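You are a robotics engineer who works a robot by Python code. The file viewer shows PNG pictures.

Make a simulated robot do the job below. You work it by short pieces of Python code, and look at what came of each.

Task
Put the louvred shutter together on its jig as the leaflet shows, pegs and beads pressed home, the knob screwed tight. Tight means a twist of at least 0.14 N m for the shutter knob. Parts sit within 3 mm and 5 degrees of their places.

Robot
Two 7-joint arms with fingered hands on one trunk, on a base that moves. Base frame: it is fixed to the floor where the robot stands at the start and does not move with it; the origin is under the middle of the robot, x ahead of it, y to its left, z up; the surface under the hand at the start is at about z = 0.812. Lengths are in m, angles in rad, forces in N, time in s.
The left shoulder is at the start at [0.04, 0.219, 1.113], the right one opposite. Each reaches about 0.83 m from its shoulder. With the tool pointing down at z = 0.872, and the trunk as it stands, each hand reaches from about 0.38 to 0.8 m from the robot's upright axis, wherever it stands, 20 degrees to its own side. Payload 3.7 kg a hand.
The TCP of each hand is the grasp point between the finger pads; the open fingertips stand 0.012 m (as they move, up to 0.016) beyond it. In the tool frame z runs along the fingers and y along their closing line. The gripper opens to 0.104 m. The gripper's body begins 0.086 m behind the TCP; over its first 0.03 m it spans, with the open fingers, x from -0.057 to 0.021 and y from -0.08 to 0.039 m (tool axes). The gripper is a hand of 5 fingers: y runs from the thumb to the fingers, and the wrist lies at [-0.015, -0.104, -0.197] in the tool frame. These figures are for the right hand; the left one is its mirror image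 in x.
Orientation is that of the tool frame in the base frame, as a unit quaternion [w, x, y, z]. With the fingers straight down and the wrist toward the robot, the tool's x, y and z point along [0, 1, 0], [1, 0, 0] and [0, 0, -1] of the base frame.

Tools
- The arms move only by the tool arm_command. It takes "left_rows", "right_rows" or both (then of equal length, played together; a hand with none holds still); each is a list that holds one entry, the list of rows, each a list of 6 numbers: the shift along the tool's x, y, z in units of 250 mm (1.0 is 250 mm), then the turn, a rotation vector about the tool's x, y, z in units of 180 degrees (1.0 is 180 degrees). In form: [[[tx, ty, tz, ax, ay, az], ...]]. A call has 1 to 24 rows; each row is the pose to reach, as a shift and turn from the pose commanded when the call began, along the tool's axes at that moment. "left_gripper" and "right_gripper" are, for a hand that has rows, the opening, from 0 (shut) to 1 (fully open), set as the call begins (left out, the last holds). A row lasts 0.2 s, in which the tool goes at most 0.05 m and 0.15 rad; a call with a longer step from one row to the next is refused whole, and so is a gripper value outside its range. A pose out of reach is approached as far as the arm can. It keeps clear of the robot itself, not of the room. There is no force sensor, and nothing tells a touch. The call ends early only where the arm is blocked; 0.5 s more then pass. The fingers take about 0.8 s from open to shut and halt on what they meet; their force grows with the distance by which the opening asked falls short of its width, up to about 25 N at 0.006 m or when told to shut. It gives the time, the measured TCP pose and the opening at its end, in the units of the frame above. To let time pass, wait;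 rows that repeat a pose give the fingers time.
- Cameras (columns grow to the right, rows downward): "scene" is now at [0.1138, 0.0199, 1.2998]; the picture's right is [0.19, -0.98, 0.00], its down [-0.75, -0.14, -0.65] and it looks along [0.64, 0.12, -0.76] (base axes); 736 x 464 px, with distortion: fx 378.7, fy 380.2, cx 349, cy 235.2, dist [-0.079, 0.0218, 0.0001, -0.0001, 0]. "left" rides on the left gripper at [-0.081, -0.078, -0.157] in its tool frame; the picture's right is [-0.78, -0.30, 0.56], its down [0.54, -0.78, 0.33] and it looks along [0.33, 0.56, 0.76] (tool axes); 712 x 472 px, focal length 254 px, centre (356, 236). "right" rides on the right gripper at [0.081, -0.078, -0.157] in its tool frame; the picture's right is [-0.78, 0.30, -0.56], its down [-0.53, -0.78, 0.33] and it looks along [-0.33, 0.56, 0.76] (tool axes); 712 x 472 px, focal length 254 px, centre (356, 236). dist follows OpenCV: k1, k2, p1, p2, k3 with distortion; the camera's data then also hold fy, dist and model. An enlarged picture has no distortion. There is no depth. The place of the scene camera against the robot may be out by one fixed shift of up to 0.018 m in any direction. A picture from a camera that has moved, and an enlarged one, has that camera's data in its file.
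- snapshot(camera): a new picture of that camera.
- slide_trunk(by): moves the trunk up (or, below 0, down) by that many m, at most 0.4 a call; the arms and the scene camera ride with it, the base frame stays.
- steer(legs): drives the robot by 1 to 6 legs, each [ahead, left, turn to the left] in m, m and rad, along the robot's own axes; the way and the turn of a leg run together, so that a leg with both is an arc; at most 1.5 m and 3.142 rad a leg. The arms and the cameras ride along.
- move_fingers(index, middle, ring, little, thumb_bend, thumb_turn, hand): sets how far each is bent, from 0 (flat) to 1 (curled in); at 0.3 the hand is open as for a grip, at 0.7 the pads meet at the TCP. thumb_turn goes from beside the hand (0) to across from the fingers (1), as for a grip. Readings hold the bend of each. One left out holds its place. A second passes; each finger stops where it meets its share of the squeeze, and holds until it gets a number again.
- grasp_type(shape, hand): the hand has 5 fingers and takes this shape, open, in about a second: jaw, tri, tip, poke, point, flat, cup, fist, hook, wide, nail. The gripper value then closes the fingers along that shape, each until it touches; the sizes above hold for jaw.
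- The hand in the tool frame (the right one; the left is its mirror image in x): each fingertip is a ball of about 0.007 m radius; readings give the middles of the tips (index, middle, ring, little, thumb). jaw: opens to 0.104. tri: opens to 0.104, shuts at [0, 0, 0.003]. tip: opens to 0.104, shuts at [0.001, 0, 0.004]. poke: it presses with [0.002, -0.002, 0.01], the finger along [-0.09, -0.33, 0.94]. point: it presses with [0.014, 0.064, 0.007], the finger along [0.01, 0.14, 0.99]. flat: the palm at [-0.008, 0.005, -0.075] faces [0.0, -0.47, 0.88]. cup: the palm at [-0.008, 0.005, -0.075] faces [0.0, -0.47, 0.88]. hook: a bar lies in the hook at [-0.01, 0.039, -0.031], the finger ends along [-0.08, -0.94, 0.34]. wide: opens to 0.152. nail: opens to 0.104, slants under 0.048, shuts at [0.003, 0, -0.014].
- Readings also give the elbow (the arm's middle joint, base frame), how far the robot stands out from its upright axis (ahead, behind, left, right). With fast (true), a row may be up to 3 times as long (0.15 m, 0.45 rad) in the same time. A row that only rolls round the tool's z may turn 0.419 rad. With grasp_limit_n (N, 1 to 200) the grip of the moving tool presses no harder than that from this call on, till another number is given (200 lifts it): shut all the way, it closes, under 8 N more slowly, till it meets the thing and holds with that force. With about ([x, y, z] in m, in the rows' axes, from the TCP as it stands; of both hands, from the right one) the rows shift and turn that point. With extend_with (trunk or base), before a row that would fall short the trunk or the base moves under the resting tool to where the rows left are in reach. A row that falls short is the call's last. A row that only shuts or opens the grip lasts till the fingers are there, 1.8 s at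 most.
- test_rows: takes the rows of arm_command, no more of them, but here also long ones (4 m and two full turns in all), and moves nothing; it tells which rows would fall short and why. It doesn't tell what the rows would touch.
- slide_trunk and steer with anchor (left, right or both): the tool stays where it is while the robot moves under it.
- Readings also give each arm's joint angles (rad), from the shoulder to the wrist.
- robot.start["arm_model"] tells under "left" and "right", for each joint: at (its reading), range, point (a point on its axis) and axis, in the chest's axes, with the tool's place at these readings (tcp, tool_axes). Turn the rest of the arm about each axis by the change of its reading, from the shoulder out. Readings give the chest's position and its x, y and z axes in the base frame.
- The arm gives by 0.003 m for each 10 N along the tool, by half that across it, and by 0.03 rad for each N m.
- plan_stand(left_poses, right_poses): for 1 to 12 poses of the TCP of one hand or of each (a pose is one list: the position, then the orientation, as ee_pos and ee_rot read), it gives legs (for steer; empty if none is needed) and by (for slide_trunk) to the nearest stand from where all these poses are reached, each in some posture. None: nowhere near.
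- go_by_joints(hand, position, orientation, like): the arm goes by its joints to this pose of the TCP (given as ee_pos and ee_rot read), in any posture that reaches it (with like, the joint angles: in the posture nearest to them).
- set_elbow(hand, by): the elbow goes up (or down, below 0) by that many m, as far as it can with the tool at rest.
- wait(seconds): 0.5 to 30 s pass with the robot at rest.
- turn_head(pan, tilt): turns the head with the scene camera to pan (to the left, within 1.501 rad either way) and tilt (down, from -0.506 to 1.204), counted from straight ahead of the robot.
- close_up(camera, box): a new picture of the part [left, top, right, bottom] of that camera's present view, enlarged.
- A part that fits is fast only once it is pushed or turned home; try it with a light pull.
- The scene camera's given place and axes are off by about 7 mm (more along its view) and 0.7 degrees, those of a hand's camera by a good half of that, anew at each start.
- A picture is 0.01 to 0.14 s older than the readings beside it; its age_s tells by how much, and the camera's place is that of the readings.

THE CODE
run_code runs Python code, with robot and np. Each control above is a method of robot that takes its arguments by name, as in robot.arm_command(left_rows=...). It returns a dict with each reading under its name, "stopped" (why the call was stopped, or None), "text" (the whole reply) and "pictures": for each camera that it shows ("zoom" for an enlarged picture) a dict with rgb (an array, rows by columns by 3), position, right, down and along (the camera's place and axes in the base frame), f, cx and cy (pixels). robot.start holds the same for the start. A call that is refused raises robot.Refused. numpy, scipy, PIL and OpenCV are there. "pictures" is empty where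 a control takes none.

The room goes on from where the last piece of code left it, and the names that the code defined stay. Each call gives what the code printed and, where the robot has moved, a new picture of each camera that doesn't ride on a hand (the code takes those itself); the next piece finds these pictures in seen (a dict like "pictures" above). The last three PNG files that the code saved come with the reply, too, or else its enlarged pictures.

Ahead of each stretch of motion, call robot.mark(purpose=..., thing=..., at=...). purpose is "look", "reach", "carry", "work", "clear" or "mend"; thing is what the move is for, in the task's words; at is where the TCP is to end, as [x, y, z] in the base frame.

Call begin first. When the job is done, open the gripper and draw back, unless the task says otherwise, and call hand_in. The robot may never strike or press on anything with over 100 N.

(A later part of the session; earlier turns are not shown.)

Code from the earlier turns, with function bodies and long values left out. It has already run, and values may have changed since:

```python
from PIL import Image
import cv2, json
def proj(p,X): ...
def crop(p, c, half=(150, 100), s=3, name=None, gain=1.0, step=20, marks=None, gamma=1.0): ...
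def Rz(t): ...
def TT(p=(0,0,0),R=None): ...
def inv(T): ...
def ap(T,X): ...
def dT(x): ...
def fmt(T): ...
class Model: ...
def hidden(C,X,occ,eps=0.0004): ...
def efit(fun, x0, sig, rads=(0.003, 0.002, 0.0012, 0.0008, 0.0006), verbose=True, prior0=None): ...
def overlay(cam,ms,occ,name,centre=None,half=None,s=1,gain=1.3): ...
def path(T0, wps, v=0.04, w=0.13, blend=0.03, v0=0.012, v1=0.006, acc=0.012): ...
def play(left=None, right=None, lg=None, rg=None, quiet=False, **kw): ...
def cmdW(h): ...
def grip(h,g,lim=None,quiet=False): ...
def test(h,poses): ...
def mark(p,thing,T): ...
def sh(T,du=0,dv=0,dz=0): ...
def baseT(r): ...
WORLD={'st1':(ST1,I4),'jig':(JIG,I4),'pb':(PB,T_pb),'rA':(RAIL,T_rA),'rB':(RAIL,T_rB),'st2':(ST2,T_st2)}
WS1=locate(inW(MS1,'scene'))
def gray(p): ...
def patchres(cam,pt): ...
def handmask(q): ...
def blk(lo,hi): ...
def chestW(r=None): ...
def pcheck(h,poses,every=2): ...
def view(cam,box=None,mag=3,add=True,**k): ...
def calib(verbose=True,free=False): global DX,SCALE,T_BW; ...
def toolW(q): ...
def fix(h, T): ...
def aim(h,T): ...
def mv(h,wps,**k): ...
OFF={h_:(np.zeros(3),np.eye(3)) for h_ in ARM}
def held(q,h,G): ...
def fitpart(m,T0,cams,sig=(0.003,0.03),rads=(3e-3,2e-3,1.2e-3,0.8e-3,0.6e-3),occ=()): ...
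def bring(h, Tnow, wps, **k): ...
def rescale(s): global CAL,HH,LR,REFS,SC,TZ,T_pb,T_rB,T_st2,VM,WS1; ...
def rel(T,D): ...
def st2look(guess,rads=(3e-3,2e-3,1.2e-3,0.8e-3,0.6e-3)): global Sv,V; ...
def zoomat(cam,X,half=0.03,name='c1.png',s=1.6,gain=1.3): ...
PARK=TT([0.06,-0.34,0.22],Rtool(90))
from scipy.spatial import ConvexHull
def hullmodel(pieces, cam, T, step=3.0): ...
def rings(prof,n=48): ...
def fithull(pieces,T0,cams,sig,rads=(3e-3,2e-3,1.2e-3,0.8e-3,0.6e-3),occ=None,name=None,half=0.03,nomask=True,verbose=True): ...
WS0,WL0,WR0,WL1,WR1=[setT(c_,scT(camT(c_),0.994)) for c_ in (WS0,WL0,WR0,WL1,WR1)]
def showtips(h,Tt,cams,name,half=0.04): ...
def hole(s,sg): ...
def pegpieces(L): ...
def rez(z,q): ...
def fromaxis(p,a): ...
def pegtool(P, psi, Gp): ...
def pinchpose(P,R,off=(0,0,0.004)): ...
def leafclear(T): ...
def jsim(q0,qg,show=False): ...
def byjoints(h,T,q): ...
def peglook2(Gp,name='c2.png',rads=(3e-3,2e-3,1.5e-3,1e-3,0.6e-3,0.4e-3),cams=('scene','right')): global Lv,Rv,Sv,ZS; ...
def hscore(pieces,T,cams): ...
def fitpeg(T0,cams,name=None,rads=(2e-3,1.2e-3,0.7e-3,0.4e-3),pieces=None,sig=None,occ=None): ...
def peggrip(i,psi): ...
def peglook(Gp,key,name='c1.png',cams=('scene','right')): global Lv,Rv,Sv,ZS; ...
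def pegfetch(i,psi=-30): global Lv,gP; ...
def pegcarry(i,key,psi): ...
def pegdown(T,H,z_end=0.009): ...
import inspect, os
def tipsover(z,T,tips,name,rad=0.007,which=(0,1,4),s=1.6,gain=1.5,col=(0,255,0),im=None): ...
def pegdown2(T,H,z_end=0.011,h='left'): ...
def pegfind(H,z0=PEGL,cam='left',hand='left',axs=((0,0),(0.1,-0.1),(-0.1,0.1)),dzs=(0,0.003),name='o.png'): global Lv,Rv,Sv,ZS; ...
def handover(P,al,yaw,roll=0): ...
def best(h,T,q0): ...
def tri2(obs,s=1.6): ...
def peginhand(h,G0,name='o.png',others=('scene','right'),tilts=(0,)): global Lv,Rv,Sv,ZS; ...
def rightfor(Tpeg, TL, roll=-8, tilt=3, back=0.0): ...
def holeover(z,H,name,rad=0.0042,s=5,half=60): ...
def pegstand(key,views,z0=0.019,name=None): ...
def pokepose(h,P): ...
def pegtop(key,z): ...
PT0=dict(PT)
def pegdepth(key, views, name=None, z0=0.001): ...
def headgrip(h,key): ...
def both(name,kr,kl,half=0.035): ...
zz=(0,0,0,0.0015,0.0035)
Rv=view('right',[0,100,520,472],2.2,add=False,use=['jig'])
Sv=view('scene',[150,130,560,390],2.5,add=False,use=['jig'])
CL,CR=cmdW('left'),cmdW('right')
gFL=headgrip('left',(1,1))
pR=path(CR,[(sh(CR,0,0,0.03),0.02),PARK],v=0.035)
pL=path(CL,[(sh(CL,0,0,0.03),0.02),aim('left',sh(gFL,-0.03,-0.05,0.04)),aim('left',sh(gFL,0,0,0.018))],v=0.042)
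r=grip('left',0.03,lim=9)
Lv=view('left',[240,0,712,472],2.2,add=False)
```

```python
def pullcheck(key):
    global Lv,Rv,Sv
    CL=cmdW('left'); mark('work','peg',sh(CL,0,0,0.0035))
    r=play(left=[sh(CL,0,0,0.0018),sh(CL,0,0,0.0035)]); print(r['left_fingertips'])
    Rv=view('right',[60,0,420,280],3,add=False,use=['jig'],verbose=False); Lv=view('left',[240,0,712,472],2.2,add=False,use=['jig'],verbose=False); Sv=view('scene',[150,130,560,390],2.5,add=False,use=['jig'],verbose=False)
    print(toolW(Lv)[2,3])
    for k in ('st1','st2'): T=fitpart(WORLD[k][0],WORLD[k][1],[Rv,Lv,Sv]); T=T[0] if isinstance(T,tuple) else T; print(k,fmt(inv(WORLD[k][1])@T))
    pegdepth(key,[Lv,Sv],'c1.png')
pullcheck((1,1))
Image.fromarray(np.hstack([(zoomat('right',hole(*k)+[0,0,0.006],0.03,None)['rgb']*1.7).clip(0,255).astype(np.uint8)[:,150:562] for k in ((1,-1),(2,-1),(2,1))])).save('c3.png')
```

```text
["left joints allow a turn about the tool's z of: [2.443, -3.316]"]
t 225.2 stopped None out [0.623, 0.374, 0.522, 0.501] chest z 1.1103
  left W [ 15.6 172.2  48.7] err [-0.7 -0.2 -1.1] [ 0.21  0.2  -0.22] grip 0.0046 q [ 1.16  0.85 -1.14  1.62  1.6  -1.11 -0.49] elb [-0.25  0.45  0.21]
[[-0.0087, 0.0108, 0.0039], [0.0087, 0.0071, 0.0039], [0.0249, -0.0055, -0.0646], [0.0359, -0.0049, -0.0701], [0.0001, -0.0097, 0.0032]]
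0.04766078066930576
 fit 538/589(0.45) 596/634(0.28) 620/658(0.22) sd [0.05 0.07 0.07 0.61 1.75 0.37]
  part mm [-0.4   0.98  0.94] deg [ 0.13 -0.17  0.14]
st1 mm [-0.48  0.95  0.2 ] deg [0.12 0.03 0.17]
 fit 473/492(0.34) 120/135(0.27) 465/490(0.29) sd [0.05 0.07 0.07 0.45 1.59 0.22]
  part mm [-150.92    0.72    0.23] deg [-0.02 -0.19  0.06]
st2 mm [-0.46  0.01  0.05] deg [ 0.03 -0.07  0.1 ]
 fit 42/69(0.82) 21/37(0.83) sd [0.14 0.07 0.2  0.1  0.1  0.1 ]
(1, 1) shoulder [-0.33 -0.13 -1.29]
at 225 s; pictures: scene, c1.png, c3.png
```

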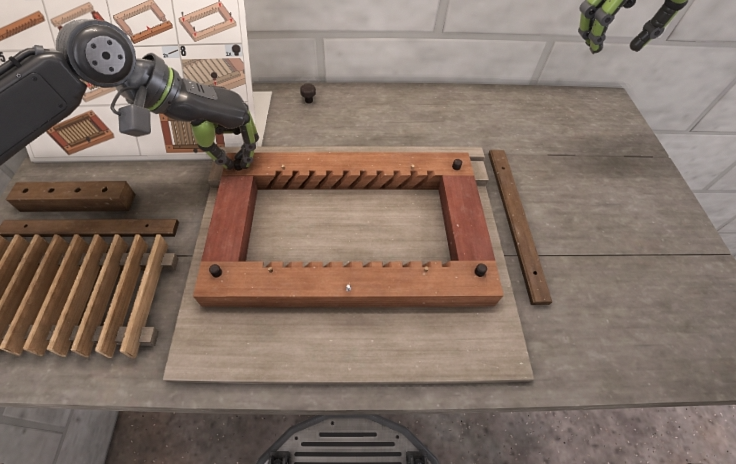

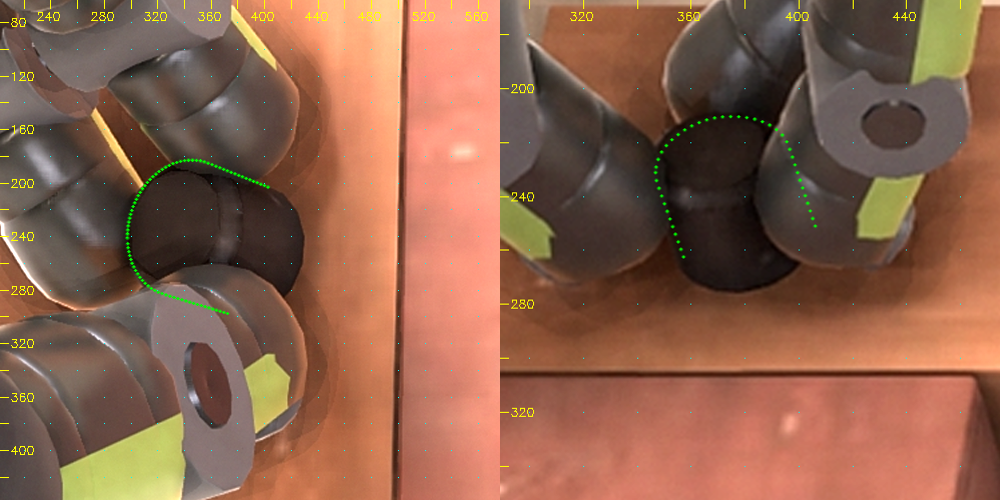

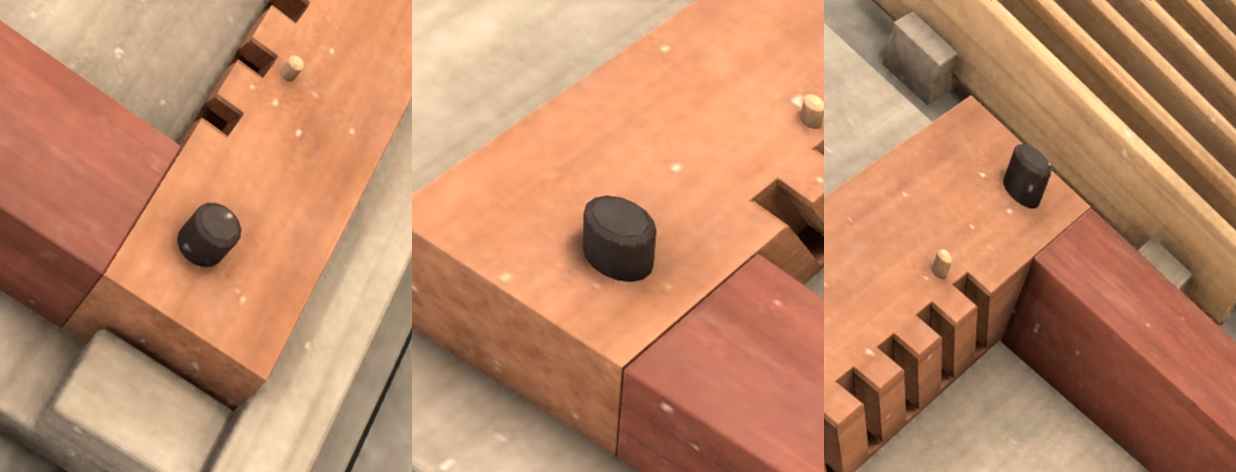

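```python
CL=cmdW('left'); mark('clear','peg',sh(CL,0,0,0.03))
r=play(left=[sh(CL,0,0,-0.002)],quiet=True); r=grip('left',0.24,quiet=True)
gNL=headgrip('left',(2,1)); OFF['left']=(np.array([0.0003,0.0005,0.0004]),np.eye(3)); mark('reach','peg',gNL)
r=mv('left',[(sh(CL,0,0,0.025),0.02),sh(gNL,0.03,0,0.03),(sh(gNL,0,0,0.016),0.02)])
Rv=view('right',[60,0,420,280],3,add=False,use=['jig']); Lv=view('left',[240,0,712,472],2.2,add=False,use=['jig']); Sv=view('scene',[150,130,560,390],2.5,add=False,use=['jig'])
def refit(cams,keys=('st1','st2','rA','rB'),upd=True):
    for k in keys:
        T=fitpart(WORLD[k][0],WORLD[k][1],cams); T=T[0] if isinstance(T,tuple) else T; print(k,fmt(inv(WORLD[k][1])@T))
        if upd: WORLD[k]=(WORLD[k][0],T)
WORLD_old=dict(WORLD); refit([Rv,Lv,Sv],upd=False)
T=pegdepth((2,1),[Lv,Sv,Rv],'c1.png'); print(rel(toolW(Lv),gNL))
```

```text
["left joints allow a turn about the tool's z of: [3.491, -0.349]"]
t 229.1 stopped None out [0.622, 0.374, 0.586, 0.5] chest z 1.1134
  left W [-168.4  170.3   64.4] err [-0.9 -1.4  1.7] [ 0.   -0.13  0.09] grip 0.0256 q [ 1.02  1.28 -1.12  2.38  1.45 -0.98 -0.08] elb [-0.36  0.52  0.25]
  right patches 241 (0.37) edges 19/47 (1.68 px) shiftW [ 0.46 -0.08  0.17] [-0.01 -0.01  0.02] vs patch only [ 0. -0.  0. -0. -0. -0.] sd [0.1  0.07 0.06 0.13 0.14 0.11]
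  left patches 205 (0.33) edges 31/85 (1.54 px) shiftW [-1.54 -0.21 -0.66] [ 0.09 -0.01 -0.02] vs patch only [ 0. -0.  0. -0. -0.  0.] sd [0.05 0.05 0.04 0.11 0.13 0.08]
  scene patches 233 (0.26) edges 93/127 (0.27 px) shiftW [ 0.19 -0.04  0.3 ] [0.   0.01 0.  ] vs patch only [ 0.  0. -0.  0. -0.  0.] sd [0.14 0.11 0.06 0.19 0.23 0.11]
 fit 467/517(0.45) 369/383(0.19) 566/587(0.32) sd [0.07 0.08 0.09 0.66 2.23 0.48]
  part mm [-0.36  1.01  0.43] deg [-0.04 -0.16  0.14]
st1 mm [-0.45  0.98 -0.31] deg [-0.04  0.04  0.17]
 fit 407/430(0.32) 438/476(0.35) 447/487(0.33) sd [0.06 0.07 0.08 0.48 1.72 0.25]
  part mm [-151.05    0.76    0.3 ] deg [ 0.   -0.13  0.09]
st2 mm [-0.59  0.05  0.11] deg [ 0.05 -0.02  0.12]
 fit 187/202(0.14) 164/176(0.17) 183/185(0.22) sd [0.09 0.08 0.06 2.49 1.33 1.15]
  part mm [ -75.91 -169.82    0.27] deg [0.05 0.03 0.22]
rA mm [-0.29  0.19 -0.03] deg [-0.01 -0.05  0.17]
 fit 186/187(0.29) 25/25(0.10) 133/136(0.18) sd [0.16 0.13 0.11 3.59 2.12 2.03]
  part mm [-76.02 170.81   0.51] deg [   0.23    0.62 -179.94]
rB mm [ 0.64 -0.36  0.16] deg [-0.37  0.22  0.12]
 fit 45/78(0.97) 37/47(0.22) 17/28(1.13) sd [0.1  0.06 0.17 0.1  0.1  0.1 ]
(2, 1) shoulder [-0.48 -0.9  -0.68]
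off mm [-2.49 -0.57 16.89] deg [ 0.05 -0.17  0.04]
at 229 s; pictures: scene, c1.png
```

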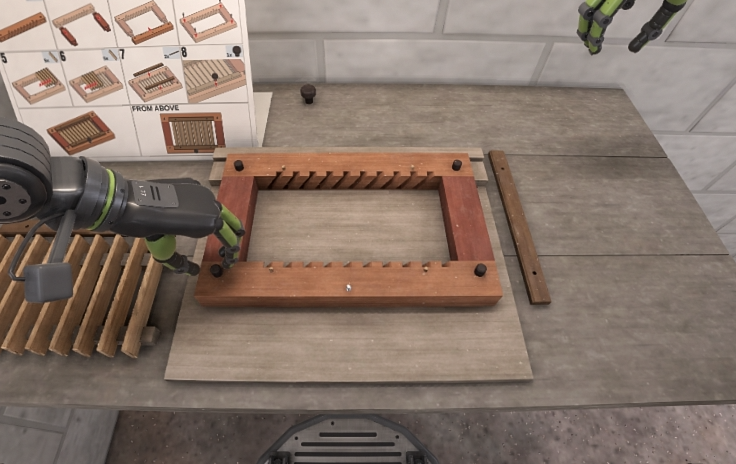

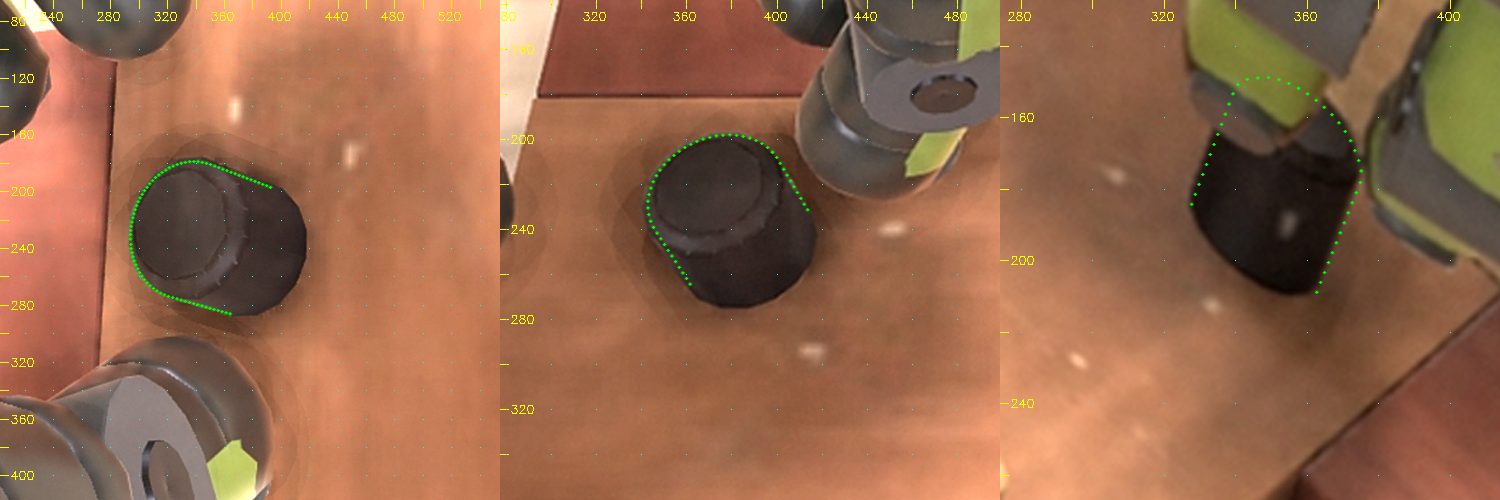

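```python
fix('left',toolW(Lv)); PT0[(2,1)]=sh(PT0[(2,1)],-0.0008,0,0); gNL=headgrip('left',(2,1))
r=mv('left',[(sh(gNL,0,0,-0.0004),0.008)],quiet=True)
r=grip('left',0.03,lim=8); print(r['left_fingertips'])
pullcheck((2,1))
```

```text
offset [ 2.8  1.1 -0.5] [-0.05  0.17 -0.04]
["left joints allow a turn about the tool's z of: [3.491, -0.349]"]
t 231.1 stopped None out [0.622, 0.374, 0.585, 0.5] chest z 1.1134
  left W [-165.9  171.8   45.3] err [-0.1 -0.5 -0.1] [ 0.16 -0.29 -0.02] grip 0.0086 q [ 0.98  1.27 -1.15  2.36  1.41 -0.94 -0.1 ] elb [-0.36  0.52  0.25]
[[-0.0091, 0.0119, 0.0042], [0.0088, 0.0086, 0.0032], [0.0257, -0.0074, -0.0571], [0.0357, -0.0076, -0.0629], [-0.0002, -0.0108, 0.0018]]
["left joints allow a turn about the tool's z of: [3.491, -0.349]"]
t 232.0 stopped None out [0.622, 0.374, 0.585, 0.5] chest z 1.1134
  left W [-166.2  172.8   49.1] err [-0.4  0.5  0.2] [ 0.16 -0.29  0.13] grip 0.0076 q [ 0.98  1.27 -1.14  2.36  1.42 -0.95 -0.1 ] elb [-0.36  0.52  0.25]
[[-0.0096, 0.0115, 0.0039], [0.0089, 0.0048, 0.0025], [0.0255, -0.0062, -0.0649], [0.0365, -0.0064, -0.0694], [-0.0002, -0.0108, 0.0018]]
0.04886424540565823
 fit 460/504(0.42) 365/378(0.16) 543/566(0.31) sd [0.07 0.08 0.08 0.64 2.24 0.48]
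  part mm [-0.41  1.03  0.4 ] deg [-0.05 -0.06  0.13]
st1 mm [-0.49  1.   -0.34] deg [-0.05  0.14  0.17]
 fit 440/453(0.28) 402/447(0.37) 443/469(0.32) sd [0.06 0.07 0.08 0.53 1.67 0.27]
  part mm [-150.99    0.81    0.18] deg [-0.04 -0.09  0.07]
st2 mm [-0.53  0.1  -0.01] deg [0.   0.02 0.1 ]
 fit 70/99(0.74) 46/58(0.65) sd [0.1  0.05 0.16 0.1  0.1  0.1 ]
(2, 1) shoulder [-0.91 -0.94  0.22]
at 232 s; pictures: scene, c1.png
```

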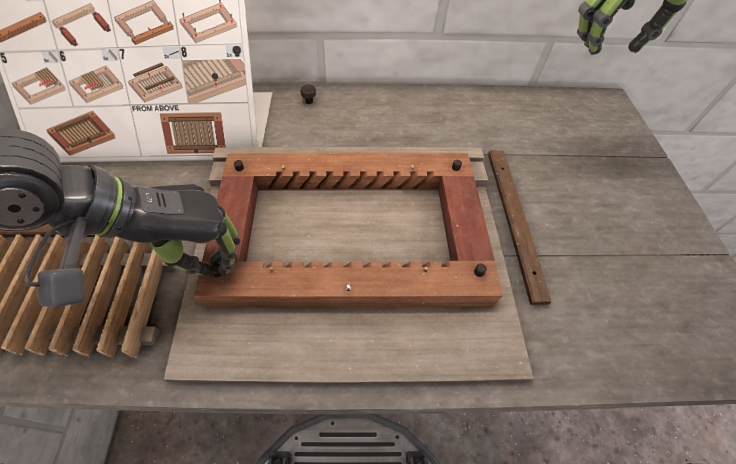

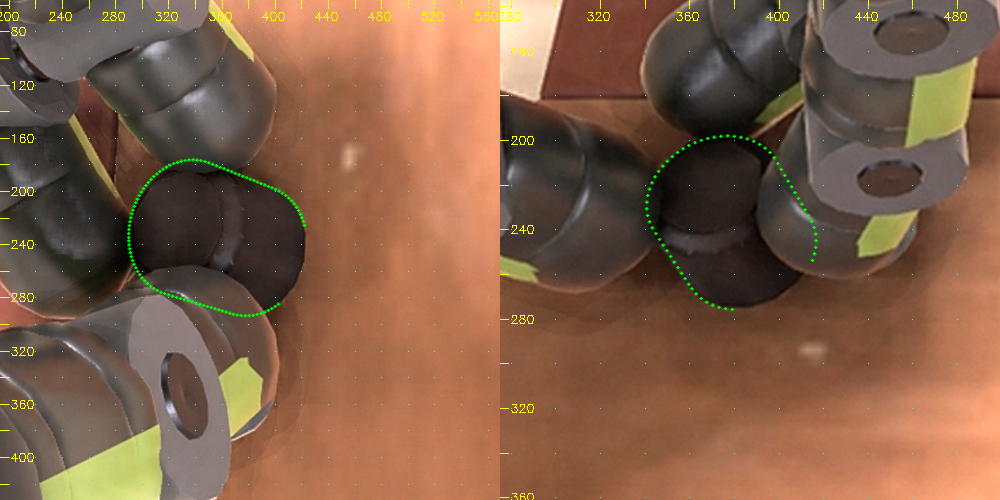

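```python
refit([Rv,Lv,Sv])
Lv=view('left',[240,40,712,472],2.2,add=False); Rv=view('right',[60,0,420,280],3,add=False); Sv=view('scene',[0,130,560,390],2.5,add=False)
zA=rez(zoomat('left',[-0.262,0.277,0.02],0.045,'c1.png',gain=1.4),Lv); zB=rez(zoomat('left',[-0.10,0.277,0.02],0.045,'c2.png',gain=1.4),Lv); zC=rez(zoomat('right',[-0.11,0.277,0.02],0.045,'c3.png',gain=1.4),Rv)
```

```text
fit 460/504(0.42) 365/378(0.16) 543/566(0.31) sd [0.07 0.08 0.08 0.64 2.24 0.48]
  part mm [-0.41  1.03  0.4 ] deg [-0.05 -0.06  0.13]
st1 mm [-0.49  1.   -0.34] deg [-0.05  0.14  0.17]
 fit 440/453(0.28) 402/447(0.37) 443/469(0.32) sd [0.06 0.07 0.08 0.53 1.67 0.27]
  part mm [-150.99    0.81    0.18] deg [-0.04 -0.09  0.07]
st2 mm [-0.53  0.1  -0.01] deg [0.   0.02 0.1 ]
 fit 185/203(0.17) 180/182(0.15) 177/184(0.26) sd [0.09 0.08 0.06 2.39 1.23 1.15]
  part mm [ -75.84 -169.85    0.32] deg [-0.05 -0.01  0.18]
rA mm [-0.21  0.16  0.02] deg [-0.11 -0.09  0.13]
 fit 193/202(0.27) 10/12(0.33) 122/123(0.17) sd [0.14 0.14 0.12 3.6  2.82 2.35]
  part mm [-75.58 170.85   0.48] deg [  -0.11    0.71 -179.8 ]
rB mm [ 0.21 -0.4   0.12] deg [-0.43  0.    0.26]
  left patches 154 (0.26) edges 890/968 (0.25 px) shiftW [-1.9  -0.84 -0.33] [ 0.08 -0.06 -0.05] vs patch only [ 0.  -0.   0.  -0.  -0.1  0. ] sd [0.06 0.06 0.04 0.17 0.19 0.12]
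  right patches 241 (0.35) edges 1794/1937 (0.27 px) shiftW [ 0.46 -0.14  0.18] [-0.01 -0.    0.02] vs patch only [-0. -0. -0. -0.  0. -0.] sd [0.09 0.07 0.06 0.12 0.13 0.1 ]
  scene patches 248 (0.28) edges 1487/1601 (0.30 px) shiftW [0.2  0.04 0.28] [ 0.01  0.01 -0.  ] vs patch only [-0. -0. -0. -0.  0. -0.] sd [0.11 0.1  0.05 0.18 0.18 0.09]
at 232 s; pictures: c1.png, c2.png, c3.png
```

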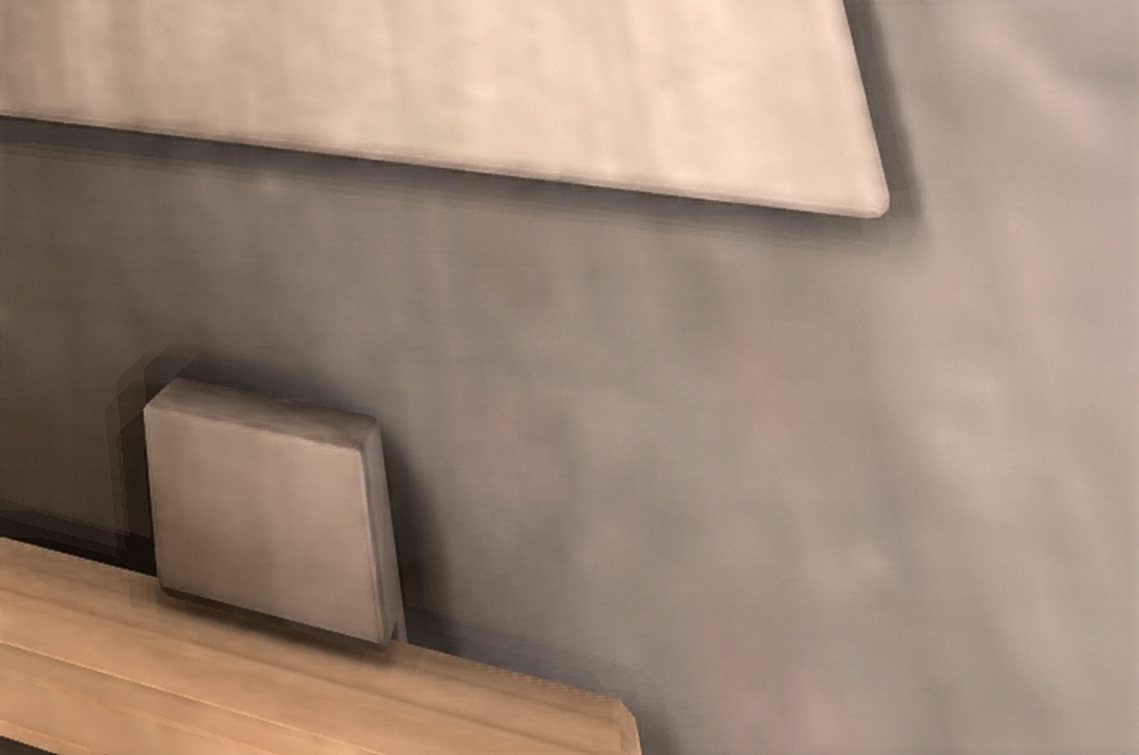

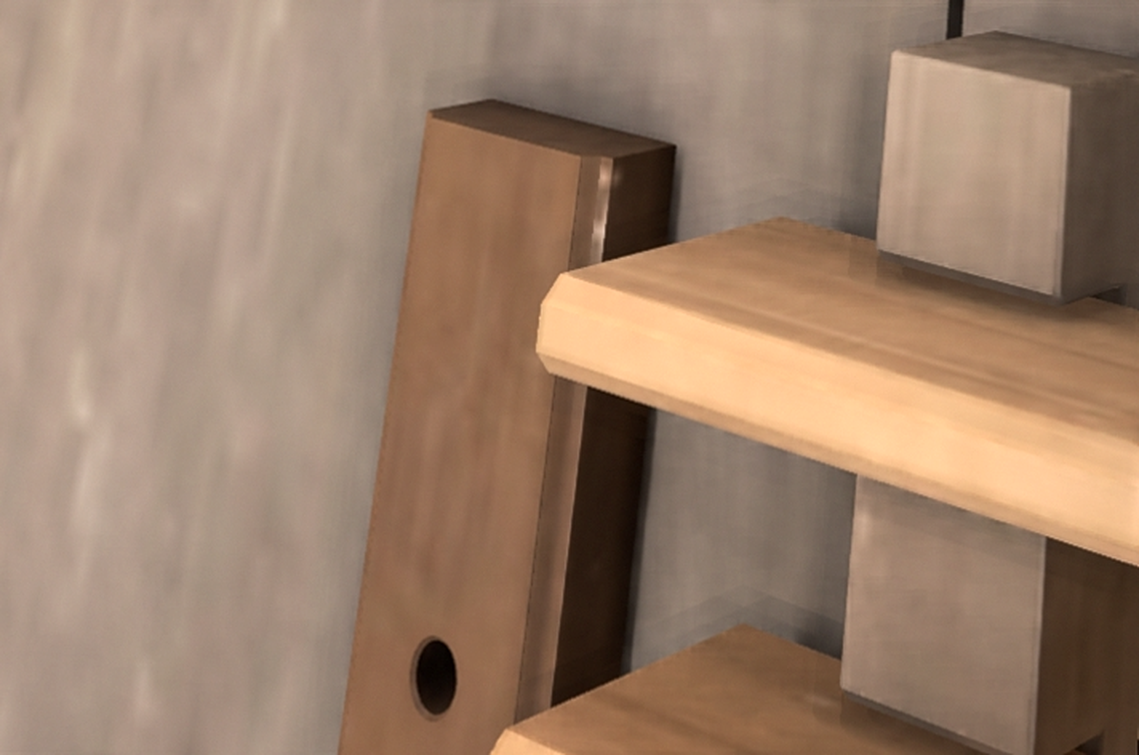

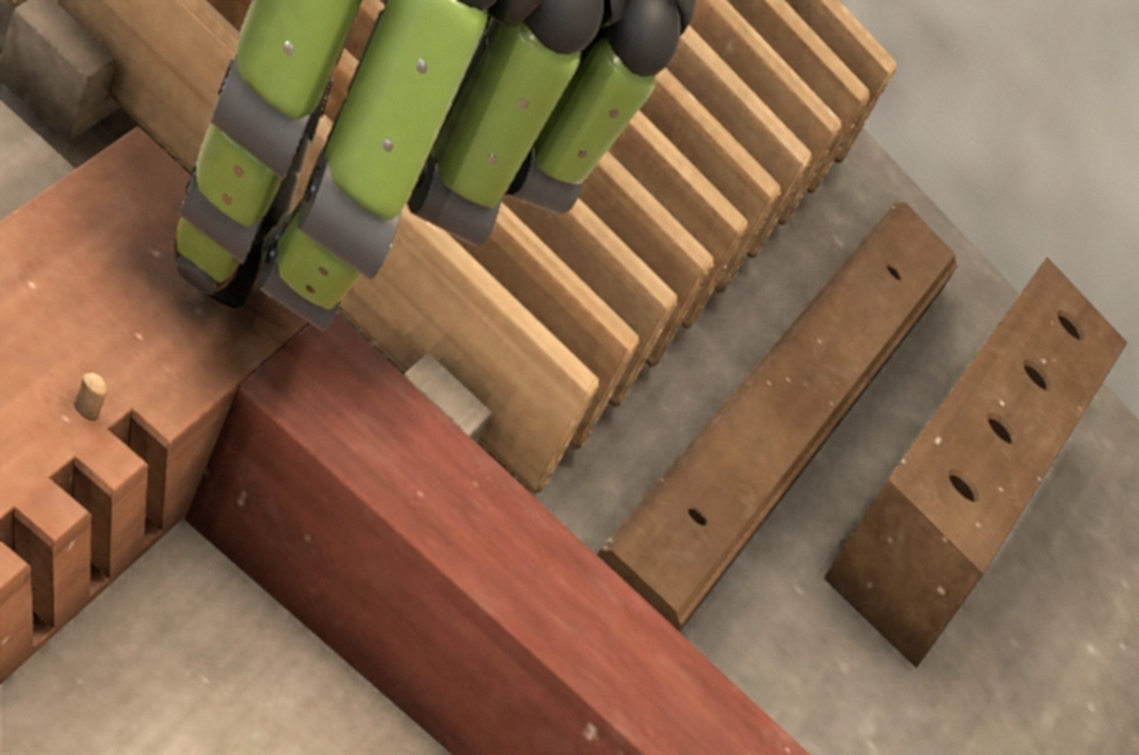

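```python
def planar(Tnew,Told):
    d=Tnew@inv(Told); yaw=np.arctan2(d[1,0],d[0,0]); return TT([Tnew[0,3],Tnew[1,3],Told[2,3]],Rz(yaw)@Told[:3,:3])
for k in ('st1','st2','rA','rB'): WORLD[k]=(WORLD[k][0],planar(WORLD[k][1],WORLD_old[k][1])); print(k,fmt(WORLD[k][1]))
X,e=tri2([(zB,(566,272)),(zC,(589,388))]); print(X,e)
X,e=tri2([(zB,(776,217)),(zC,(533,490))]); print(X,e)
print([ (v['cam'],v['position'].round(2),v['rgb'].shape) for v in (WS0,WS1,WL0,WL1,WR0,WR1)])
print(WORLD['rack'][0].boxes,fmt(WORLD['rack'][1]))
def cropat(v,X,half,s=2,gain=1.4):
    c=proj(v,X); hp=int(half*v['f']/((np.array(X)-v['position'])@v['along'])); return np.array(Image.fromarray(crop(v,c,(hp,hp),350/hp,gain=gain,step=0)).resize((700,700)))
Image.fromarray(np.hstack([cropat(v,[-0.18,0.36,0.02],0.14) for v in (WS0,WS1)])).save('c1.png')
Image.fromarray(np.hstack([cropat(v,[-0.18,0.36,0.02],0.14) for v in (WL0,WL1)])).save('c2.png')
```

```text
st1 mm [-0.41  1.03  0.74] deg [ 0.   -0.2   0.13]
st2 mm [-150.99    0.81    0.19] deg [-0.05 -0.11  0.07]
rA mm [ -75.84 -169.85    0.3 ] deg [0.06 0.07 0.18]
rB mm [-75.58 170.85   0.35] deg [  -0.12    0.04 -179.8 ]
[-0.1037  0.2676  0.0249] [np.float64(7.2), np.float64(2.2)]
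[-0.1034  0.2675 -0.004 ] [np.float64(6.4), np.float64(2.1)]
[('scene', array([-0.51,  0.12,  0.48]), (1830, 3943, 3)), ('scene', array([-0.4 ,  0.  ,  0.47]), (1776, 3938, 3)), ('left', array([-0.27,  0.35,  0.49]), (1759, 1527, 3)), ('left', array([-0.21,  0.29,  0.49]), (1887, 1647, 3)), ('right', array([-0.26,  0.12,  0.39]), (1439, 1919, 3)), ('right', array([-0.15,  0.08,  0.39]), (1237, 1679, 3))]
[(array([-0.2734,  0.2485, -0.0118]), array([-0.0944,  0.5964,  0.0348]))] mm [0. 0. 0.] deg [0. 0. 0.]
at 232 s; pictures: c1.png, c2.png
```

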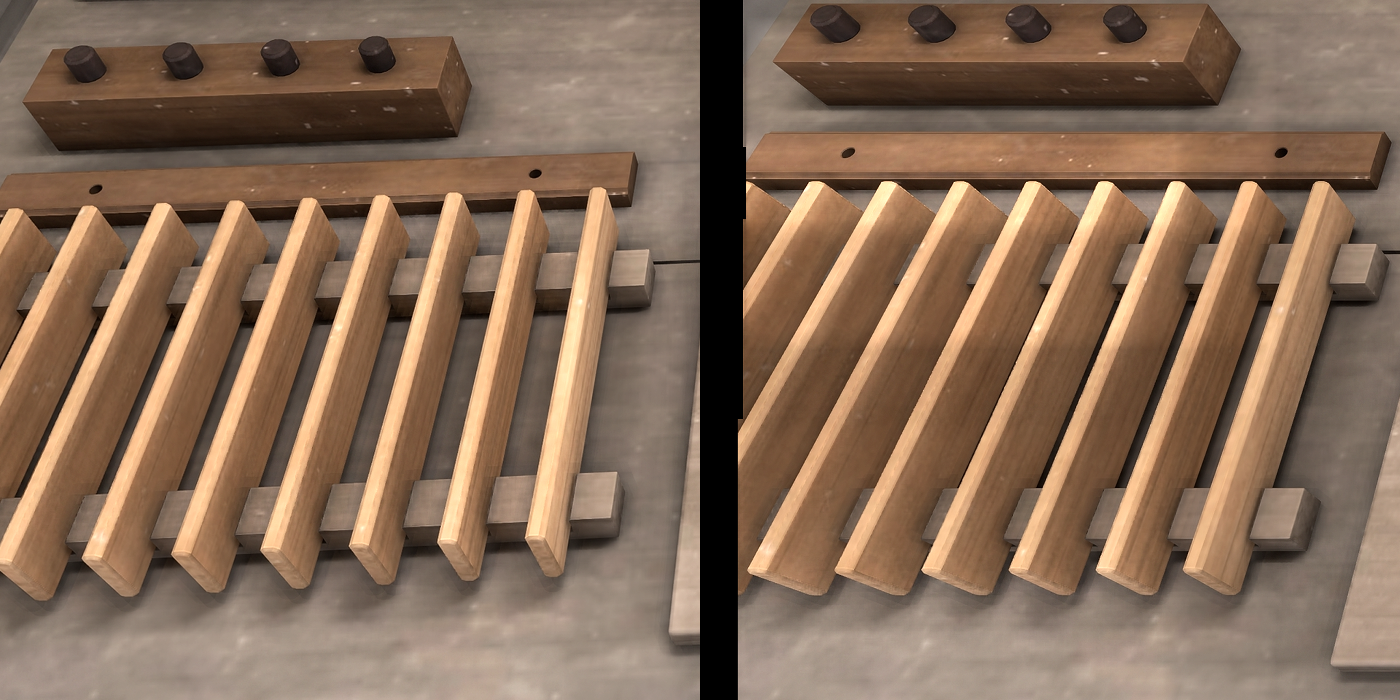

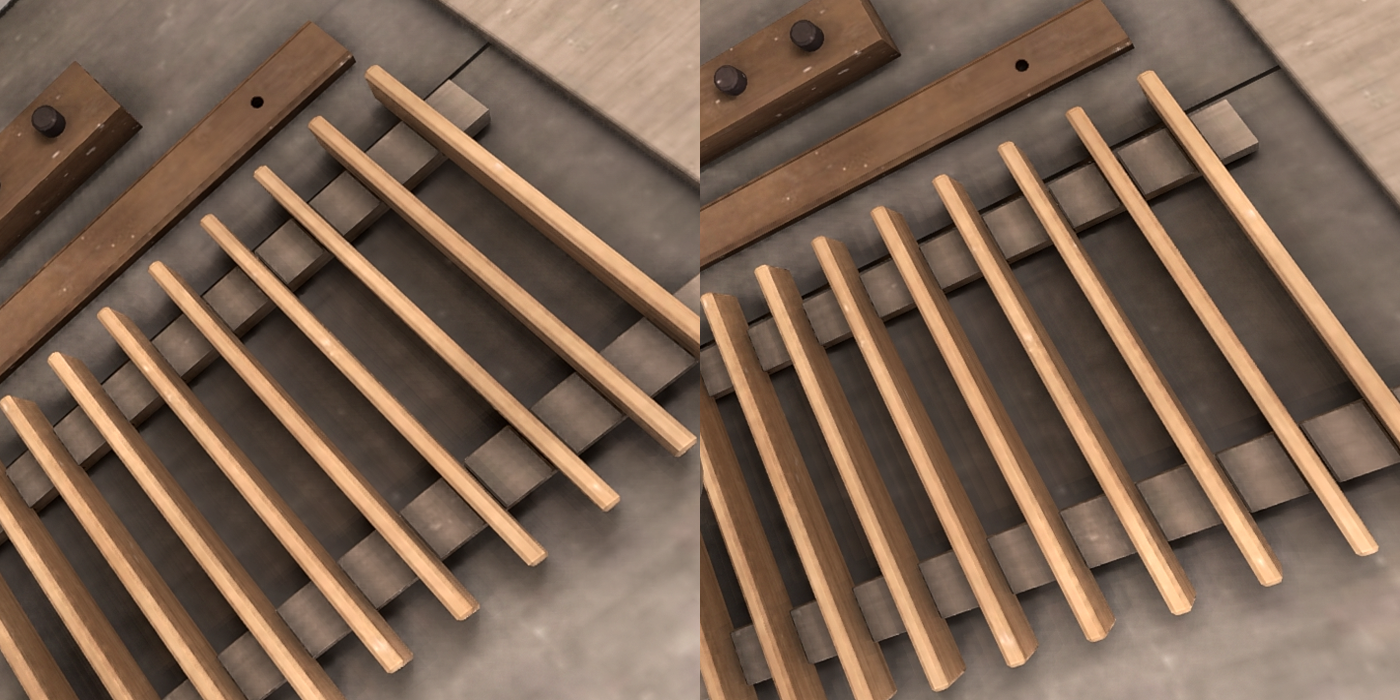

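```python
def slatverts(L,W,t,c):
    pr=[(t/2,W/2-c),(t/2-c,W/2),(-t/2+c,W/2),(-t/2,W/2-c),(-t/2,-W/2+c),(-t/2+c,-W/2),(t/2-c,-W/2),(t/2,-W/2+c)]
    return np.array([[s*L/2,y,z] for s in (1,-1) for y,z in pr])
def hulledges(V,cam,T,step=4.0):
    uv=proj(cam,ap(T,V)); v=ConvexHull(uv).vertices; o=[]
    for a,b in zip(v,np.roll(v,-1)):
        L=np.linalg.norm(uv[b]-uv[a]); st=step if L<60 else step*2.5; n=int((L-3)/st)
        if L>5:
            for f in (np.arange(max(n,1))+0.5)/max(n,1): o.append((a,b,(1.5+f*(L-3))/L))
    a,b,f=np.array(o).T; return a.astype(int),b.astype(int),f
def edgemodel(V,E):
    a,b,f=E; m=Model(); m.P=V[a]*(1-f[:,None])+V[b]*f[:,None]; d=V[b]-V[a]; m.D=d/np.linalg.norm(d,axis=1)[:,None]; return m
def slatbox(d):
    m=Model(); m.box([-d[0]/2,-d[2]/2,-d[1]/2+d[3]*0.6],[d[0]/2,d[2]/2,d[1]/2-d[3]*0.6],edges=False); return m.done()
SD=np.array([0.165,0.0325,0.0068,0.0017])
def fitslat(T0,cams,occ=(),sig=(0.003,0.003,0.003,0.03,0.02,0.02),rads=(3e-3,2e-3,1.2e-3,0.8e-3,0.6e-3),dsig=(1e-7,)*4,verbose=True,name=None,d0=None):
    d0=SD if d0 is None else d0; x=np.zeros(10); occ=list(occ)
    for k,rad in enumerate(rads):
        Es=[hulledges(slatverts(*(d0+x[6:])),c,T0@dT(x)) for c in cams]
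        x,cov=efit(lambda y:[(c,[(edgemodel(slatverts(*(d0+y[6:])),E),T0@dT(y))],occ) for c,E in zip(cams,Es)],x,list(sig)+list(dsig),rads=(rad,),verbose=verbose and k==len(rads)-1,prior0=np.zeros(10))
    T=T0@dT(x); d=d0+x[6:]
    if name: slatshow(T,cams,occ,name,d)
    return T,d
def slatshow(T,cams,occ,name,d=None,half=0.028):
    d=SD if d is None else d; ims=[]; V=slatverts(*d)
    for c in cams:
        for s in (1,-1):
            X=ap(T,[s*(d[0]/2-0.008),0,0]); uv=proj(c,X); Hh,Ww=c['rgb'].shape[:2]
            if 0<uv[0]<Ww and 0<uv[1]<Hh:
                hp=int(half*c['f']/((X-c['position'])@c['along'])); overlay(c,[(edgemodel(V,hulledges(V,c,T)),T)],list(occ),'tmp.png',X,(hp,hp),250/hp,gain=1.4); ims.append(np.array(Image.open('tmp.png').resize((500,500))))
    while len(ims)%3 and len(ims)>3: ims.append(ims[0]*0)
    Image.fromarray(np.vstack([np.hstack(ims[i:i+3]) for i in range(0,len(ims),3)])).save(name); os.remove('tmp.png')
bars=Model(); bars.box([-0.146,0.245,-0.0118],[-0.127,0.60,0.004],edges=False); bars.box([-0.245,0.245,-0.0118],[-0.226,0.60,0.004],edges=False); bars.done()
T0=TT([-0.186,0.271,0.0105])
T,d=fitslat(T0,[WS0,WS1,WL0,WL1],[(bars,np.eye(4))],dsig=(0.004,0.002,0.001,0.0005),name='o.png'); print(fmt(T),d*1000)
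```

```text
fit 105/115(0.09) 122/124(0.05) 85/91(0.06) 97/100(0.09) sd [0.1  0.03 0.08 2.94 1.56 0.62 0.23 0.65 0.1  0.34]
mm [-186.03  271.25   10.03] deg [ 0.07 -0.02 -0.02] [165.8857  32.1664   6.9658   1.7697]
at 232 s; pictures: o.png
```

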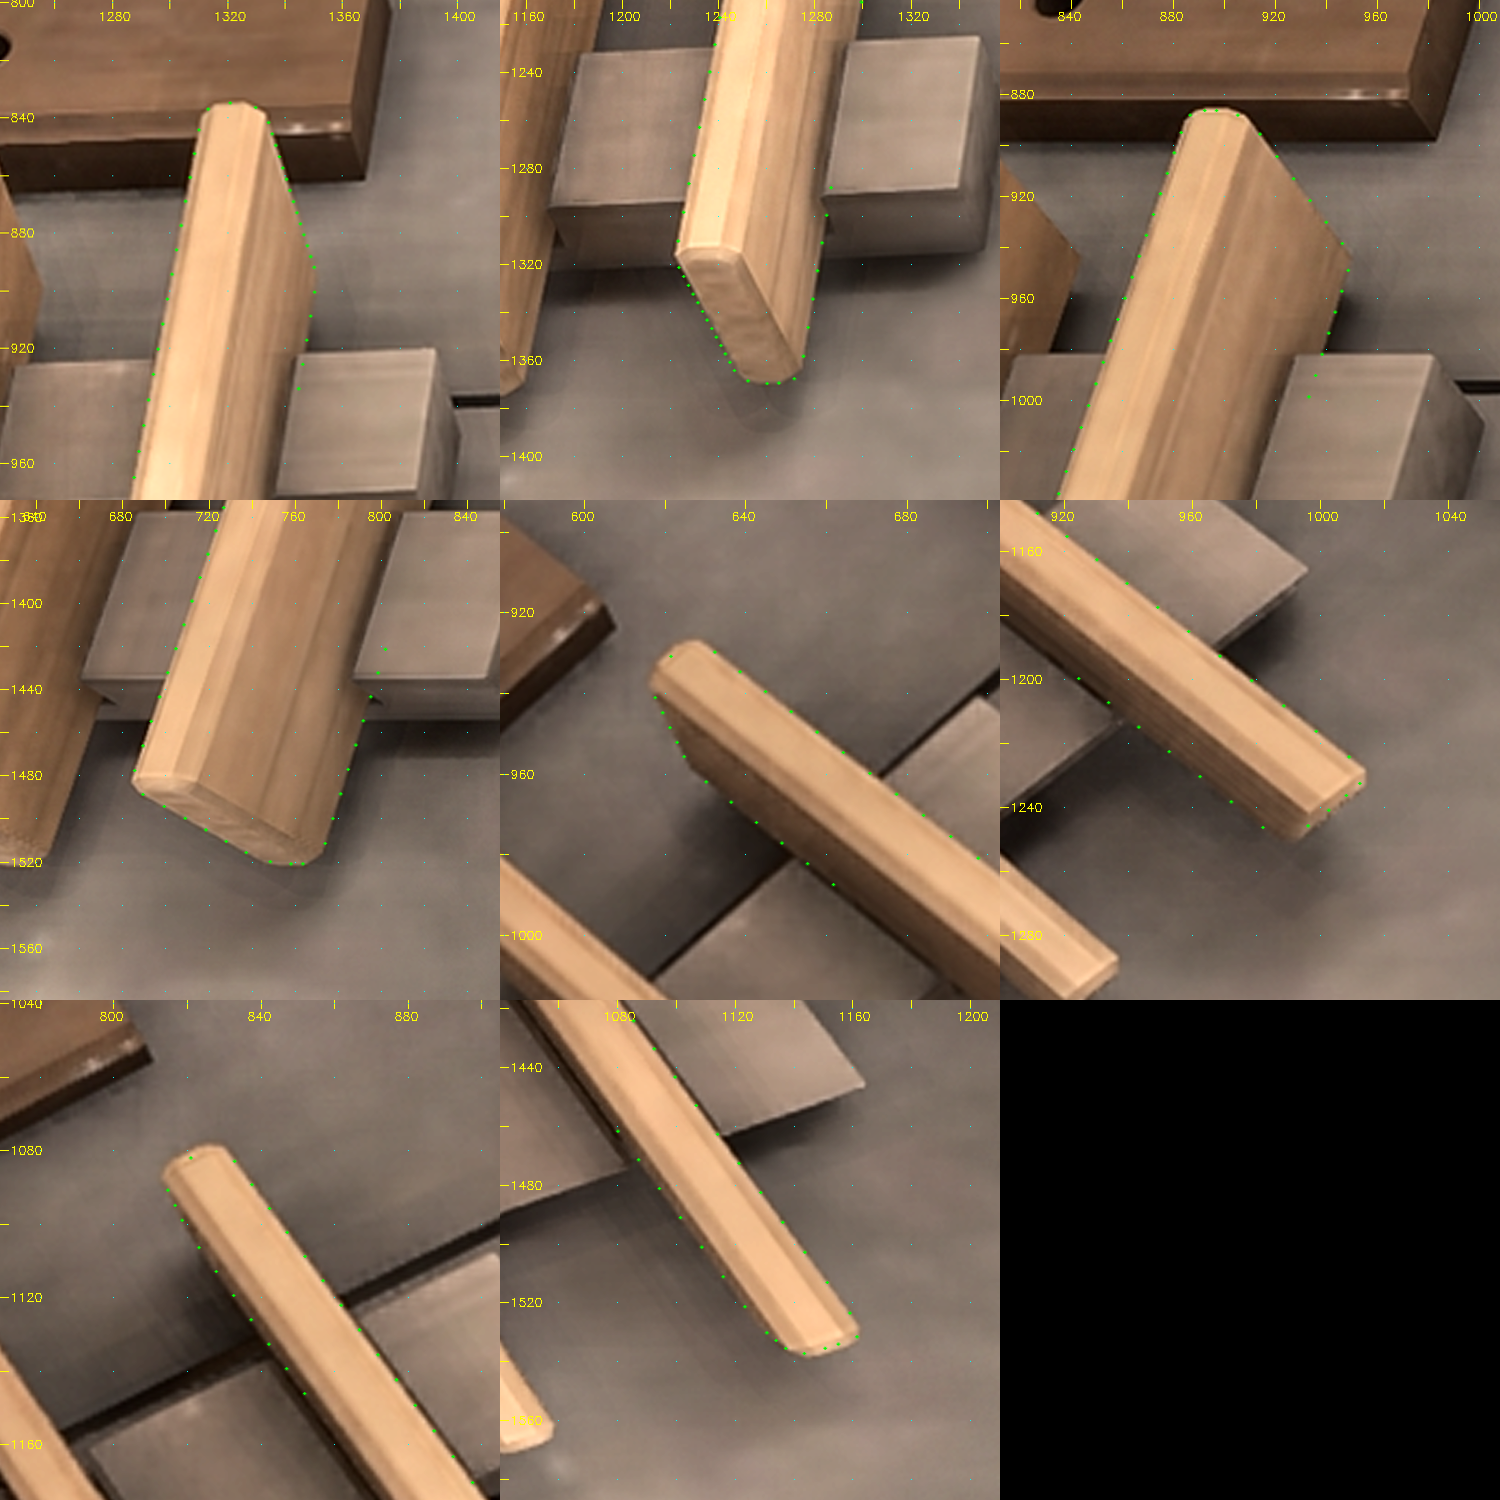

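```python
SD=np.array([0.1659,0.0320,0.0070,0.0017]); SB=slatbox(SD); SL=[T]; pitch=0.0325
for i in range(1,10):
    T0=sh(SL[-1],0,pitch,0); occ=[(bars,np.eye(4)),(SB,SL[-1]),(SB,sh(T0,0,pitch,0))]
    T,_=fitslat(T0,[WS0,WS1,WL0,WL1],occ,sig=(0.001,0.002,0.0005,0.02,0.003,0.005),rads=(2e-3,1.2e-3,0.8e-3,0.6e-3),verbose=False); SL.append(T); pitch=(T[1,3]-SL[0][1,3])/i; print(i,fmt(T))
print(pitch)
Sv=view('scene',[150,130,560,390],2.5,add=False)
def ov(v,X,half,name,keys=('st1','st2')):
    z=rez(zoomat(v['cam'],X,half,None),v); im=np.array(Image.fromarray((z['rgb']*1.5).clip(0,255).astype(np.uint8)).resize((z['rgb'].shape[1]*2,z['rgb'].shape[0]*2),Image.LANCZOS))
    for k in keys:
        m,T=WORLD[k]; Xs=ap(T,m.P); Xs=Xs[~hidden(z['position'],Xs,list(WORLD.values()))]
        for q in proj(z,Xs)*2-0.5:
            if abs(q).max()<4000: cv2.circle(im,(int(q[0]*16),int(q[1]*16)),24,(0,255,0),-1,cv2.LINE_AA,4)
    Image.fromarray(im).save(name); return z
zg1=ov(Sv,[0,0,0.02],0.03,'c1.png'); zg2=ov(Rv,[-0.15,-0.04,0.02],0.03,'c2.png')
```

```text
1 mm [-186.02  302.36    9.91] deg [ 0.1  -0.04 -0.04]
2 mm [-186.06  333.38    9.98] deg [ 0.09 -0.06 -0.05]
3 mm [-186.01  364.54    9.79] deg [ 0.2  -0.08 -0.07]
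4 mm [-186.03  395.56    9.84] deg [ 0.19 -0.11 -0.07]
5 mm [-186.03  426.65    9.81] deg [ 0.15 -0.09 -0.07]
6 mm [-185.67  457.67    9.84] deg [ 0.03 -0.05 -0.02]
7 mm [-185.64  488.77    9.74] deg [ 0.08 -0.11 -0.04]
8 mm [-185.7   519.85    9.69] deg [ 0.31 -0.06 -0.04]
9 mm [-185.8   550.76    9.84] deg [ 0.21 -0.05 -0.04]
0.03105763688855863
  scene patches 234 (0.24) edges 1481/1585 (0.29 px) shiftW [ 0.17 -0.    0.32] [0.01 0.01 0.  ] vs patch only [ 0. -0. -0. -0. -0. -0.] sd [0.12 0.11 0.06 0.18 0.21 0.1 ]
at 232 s; pictures: c1.png, c2.png
```

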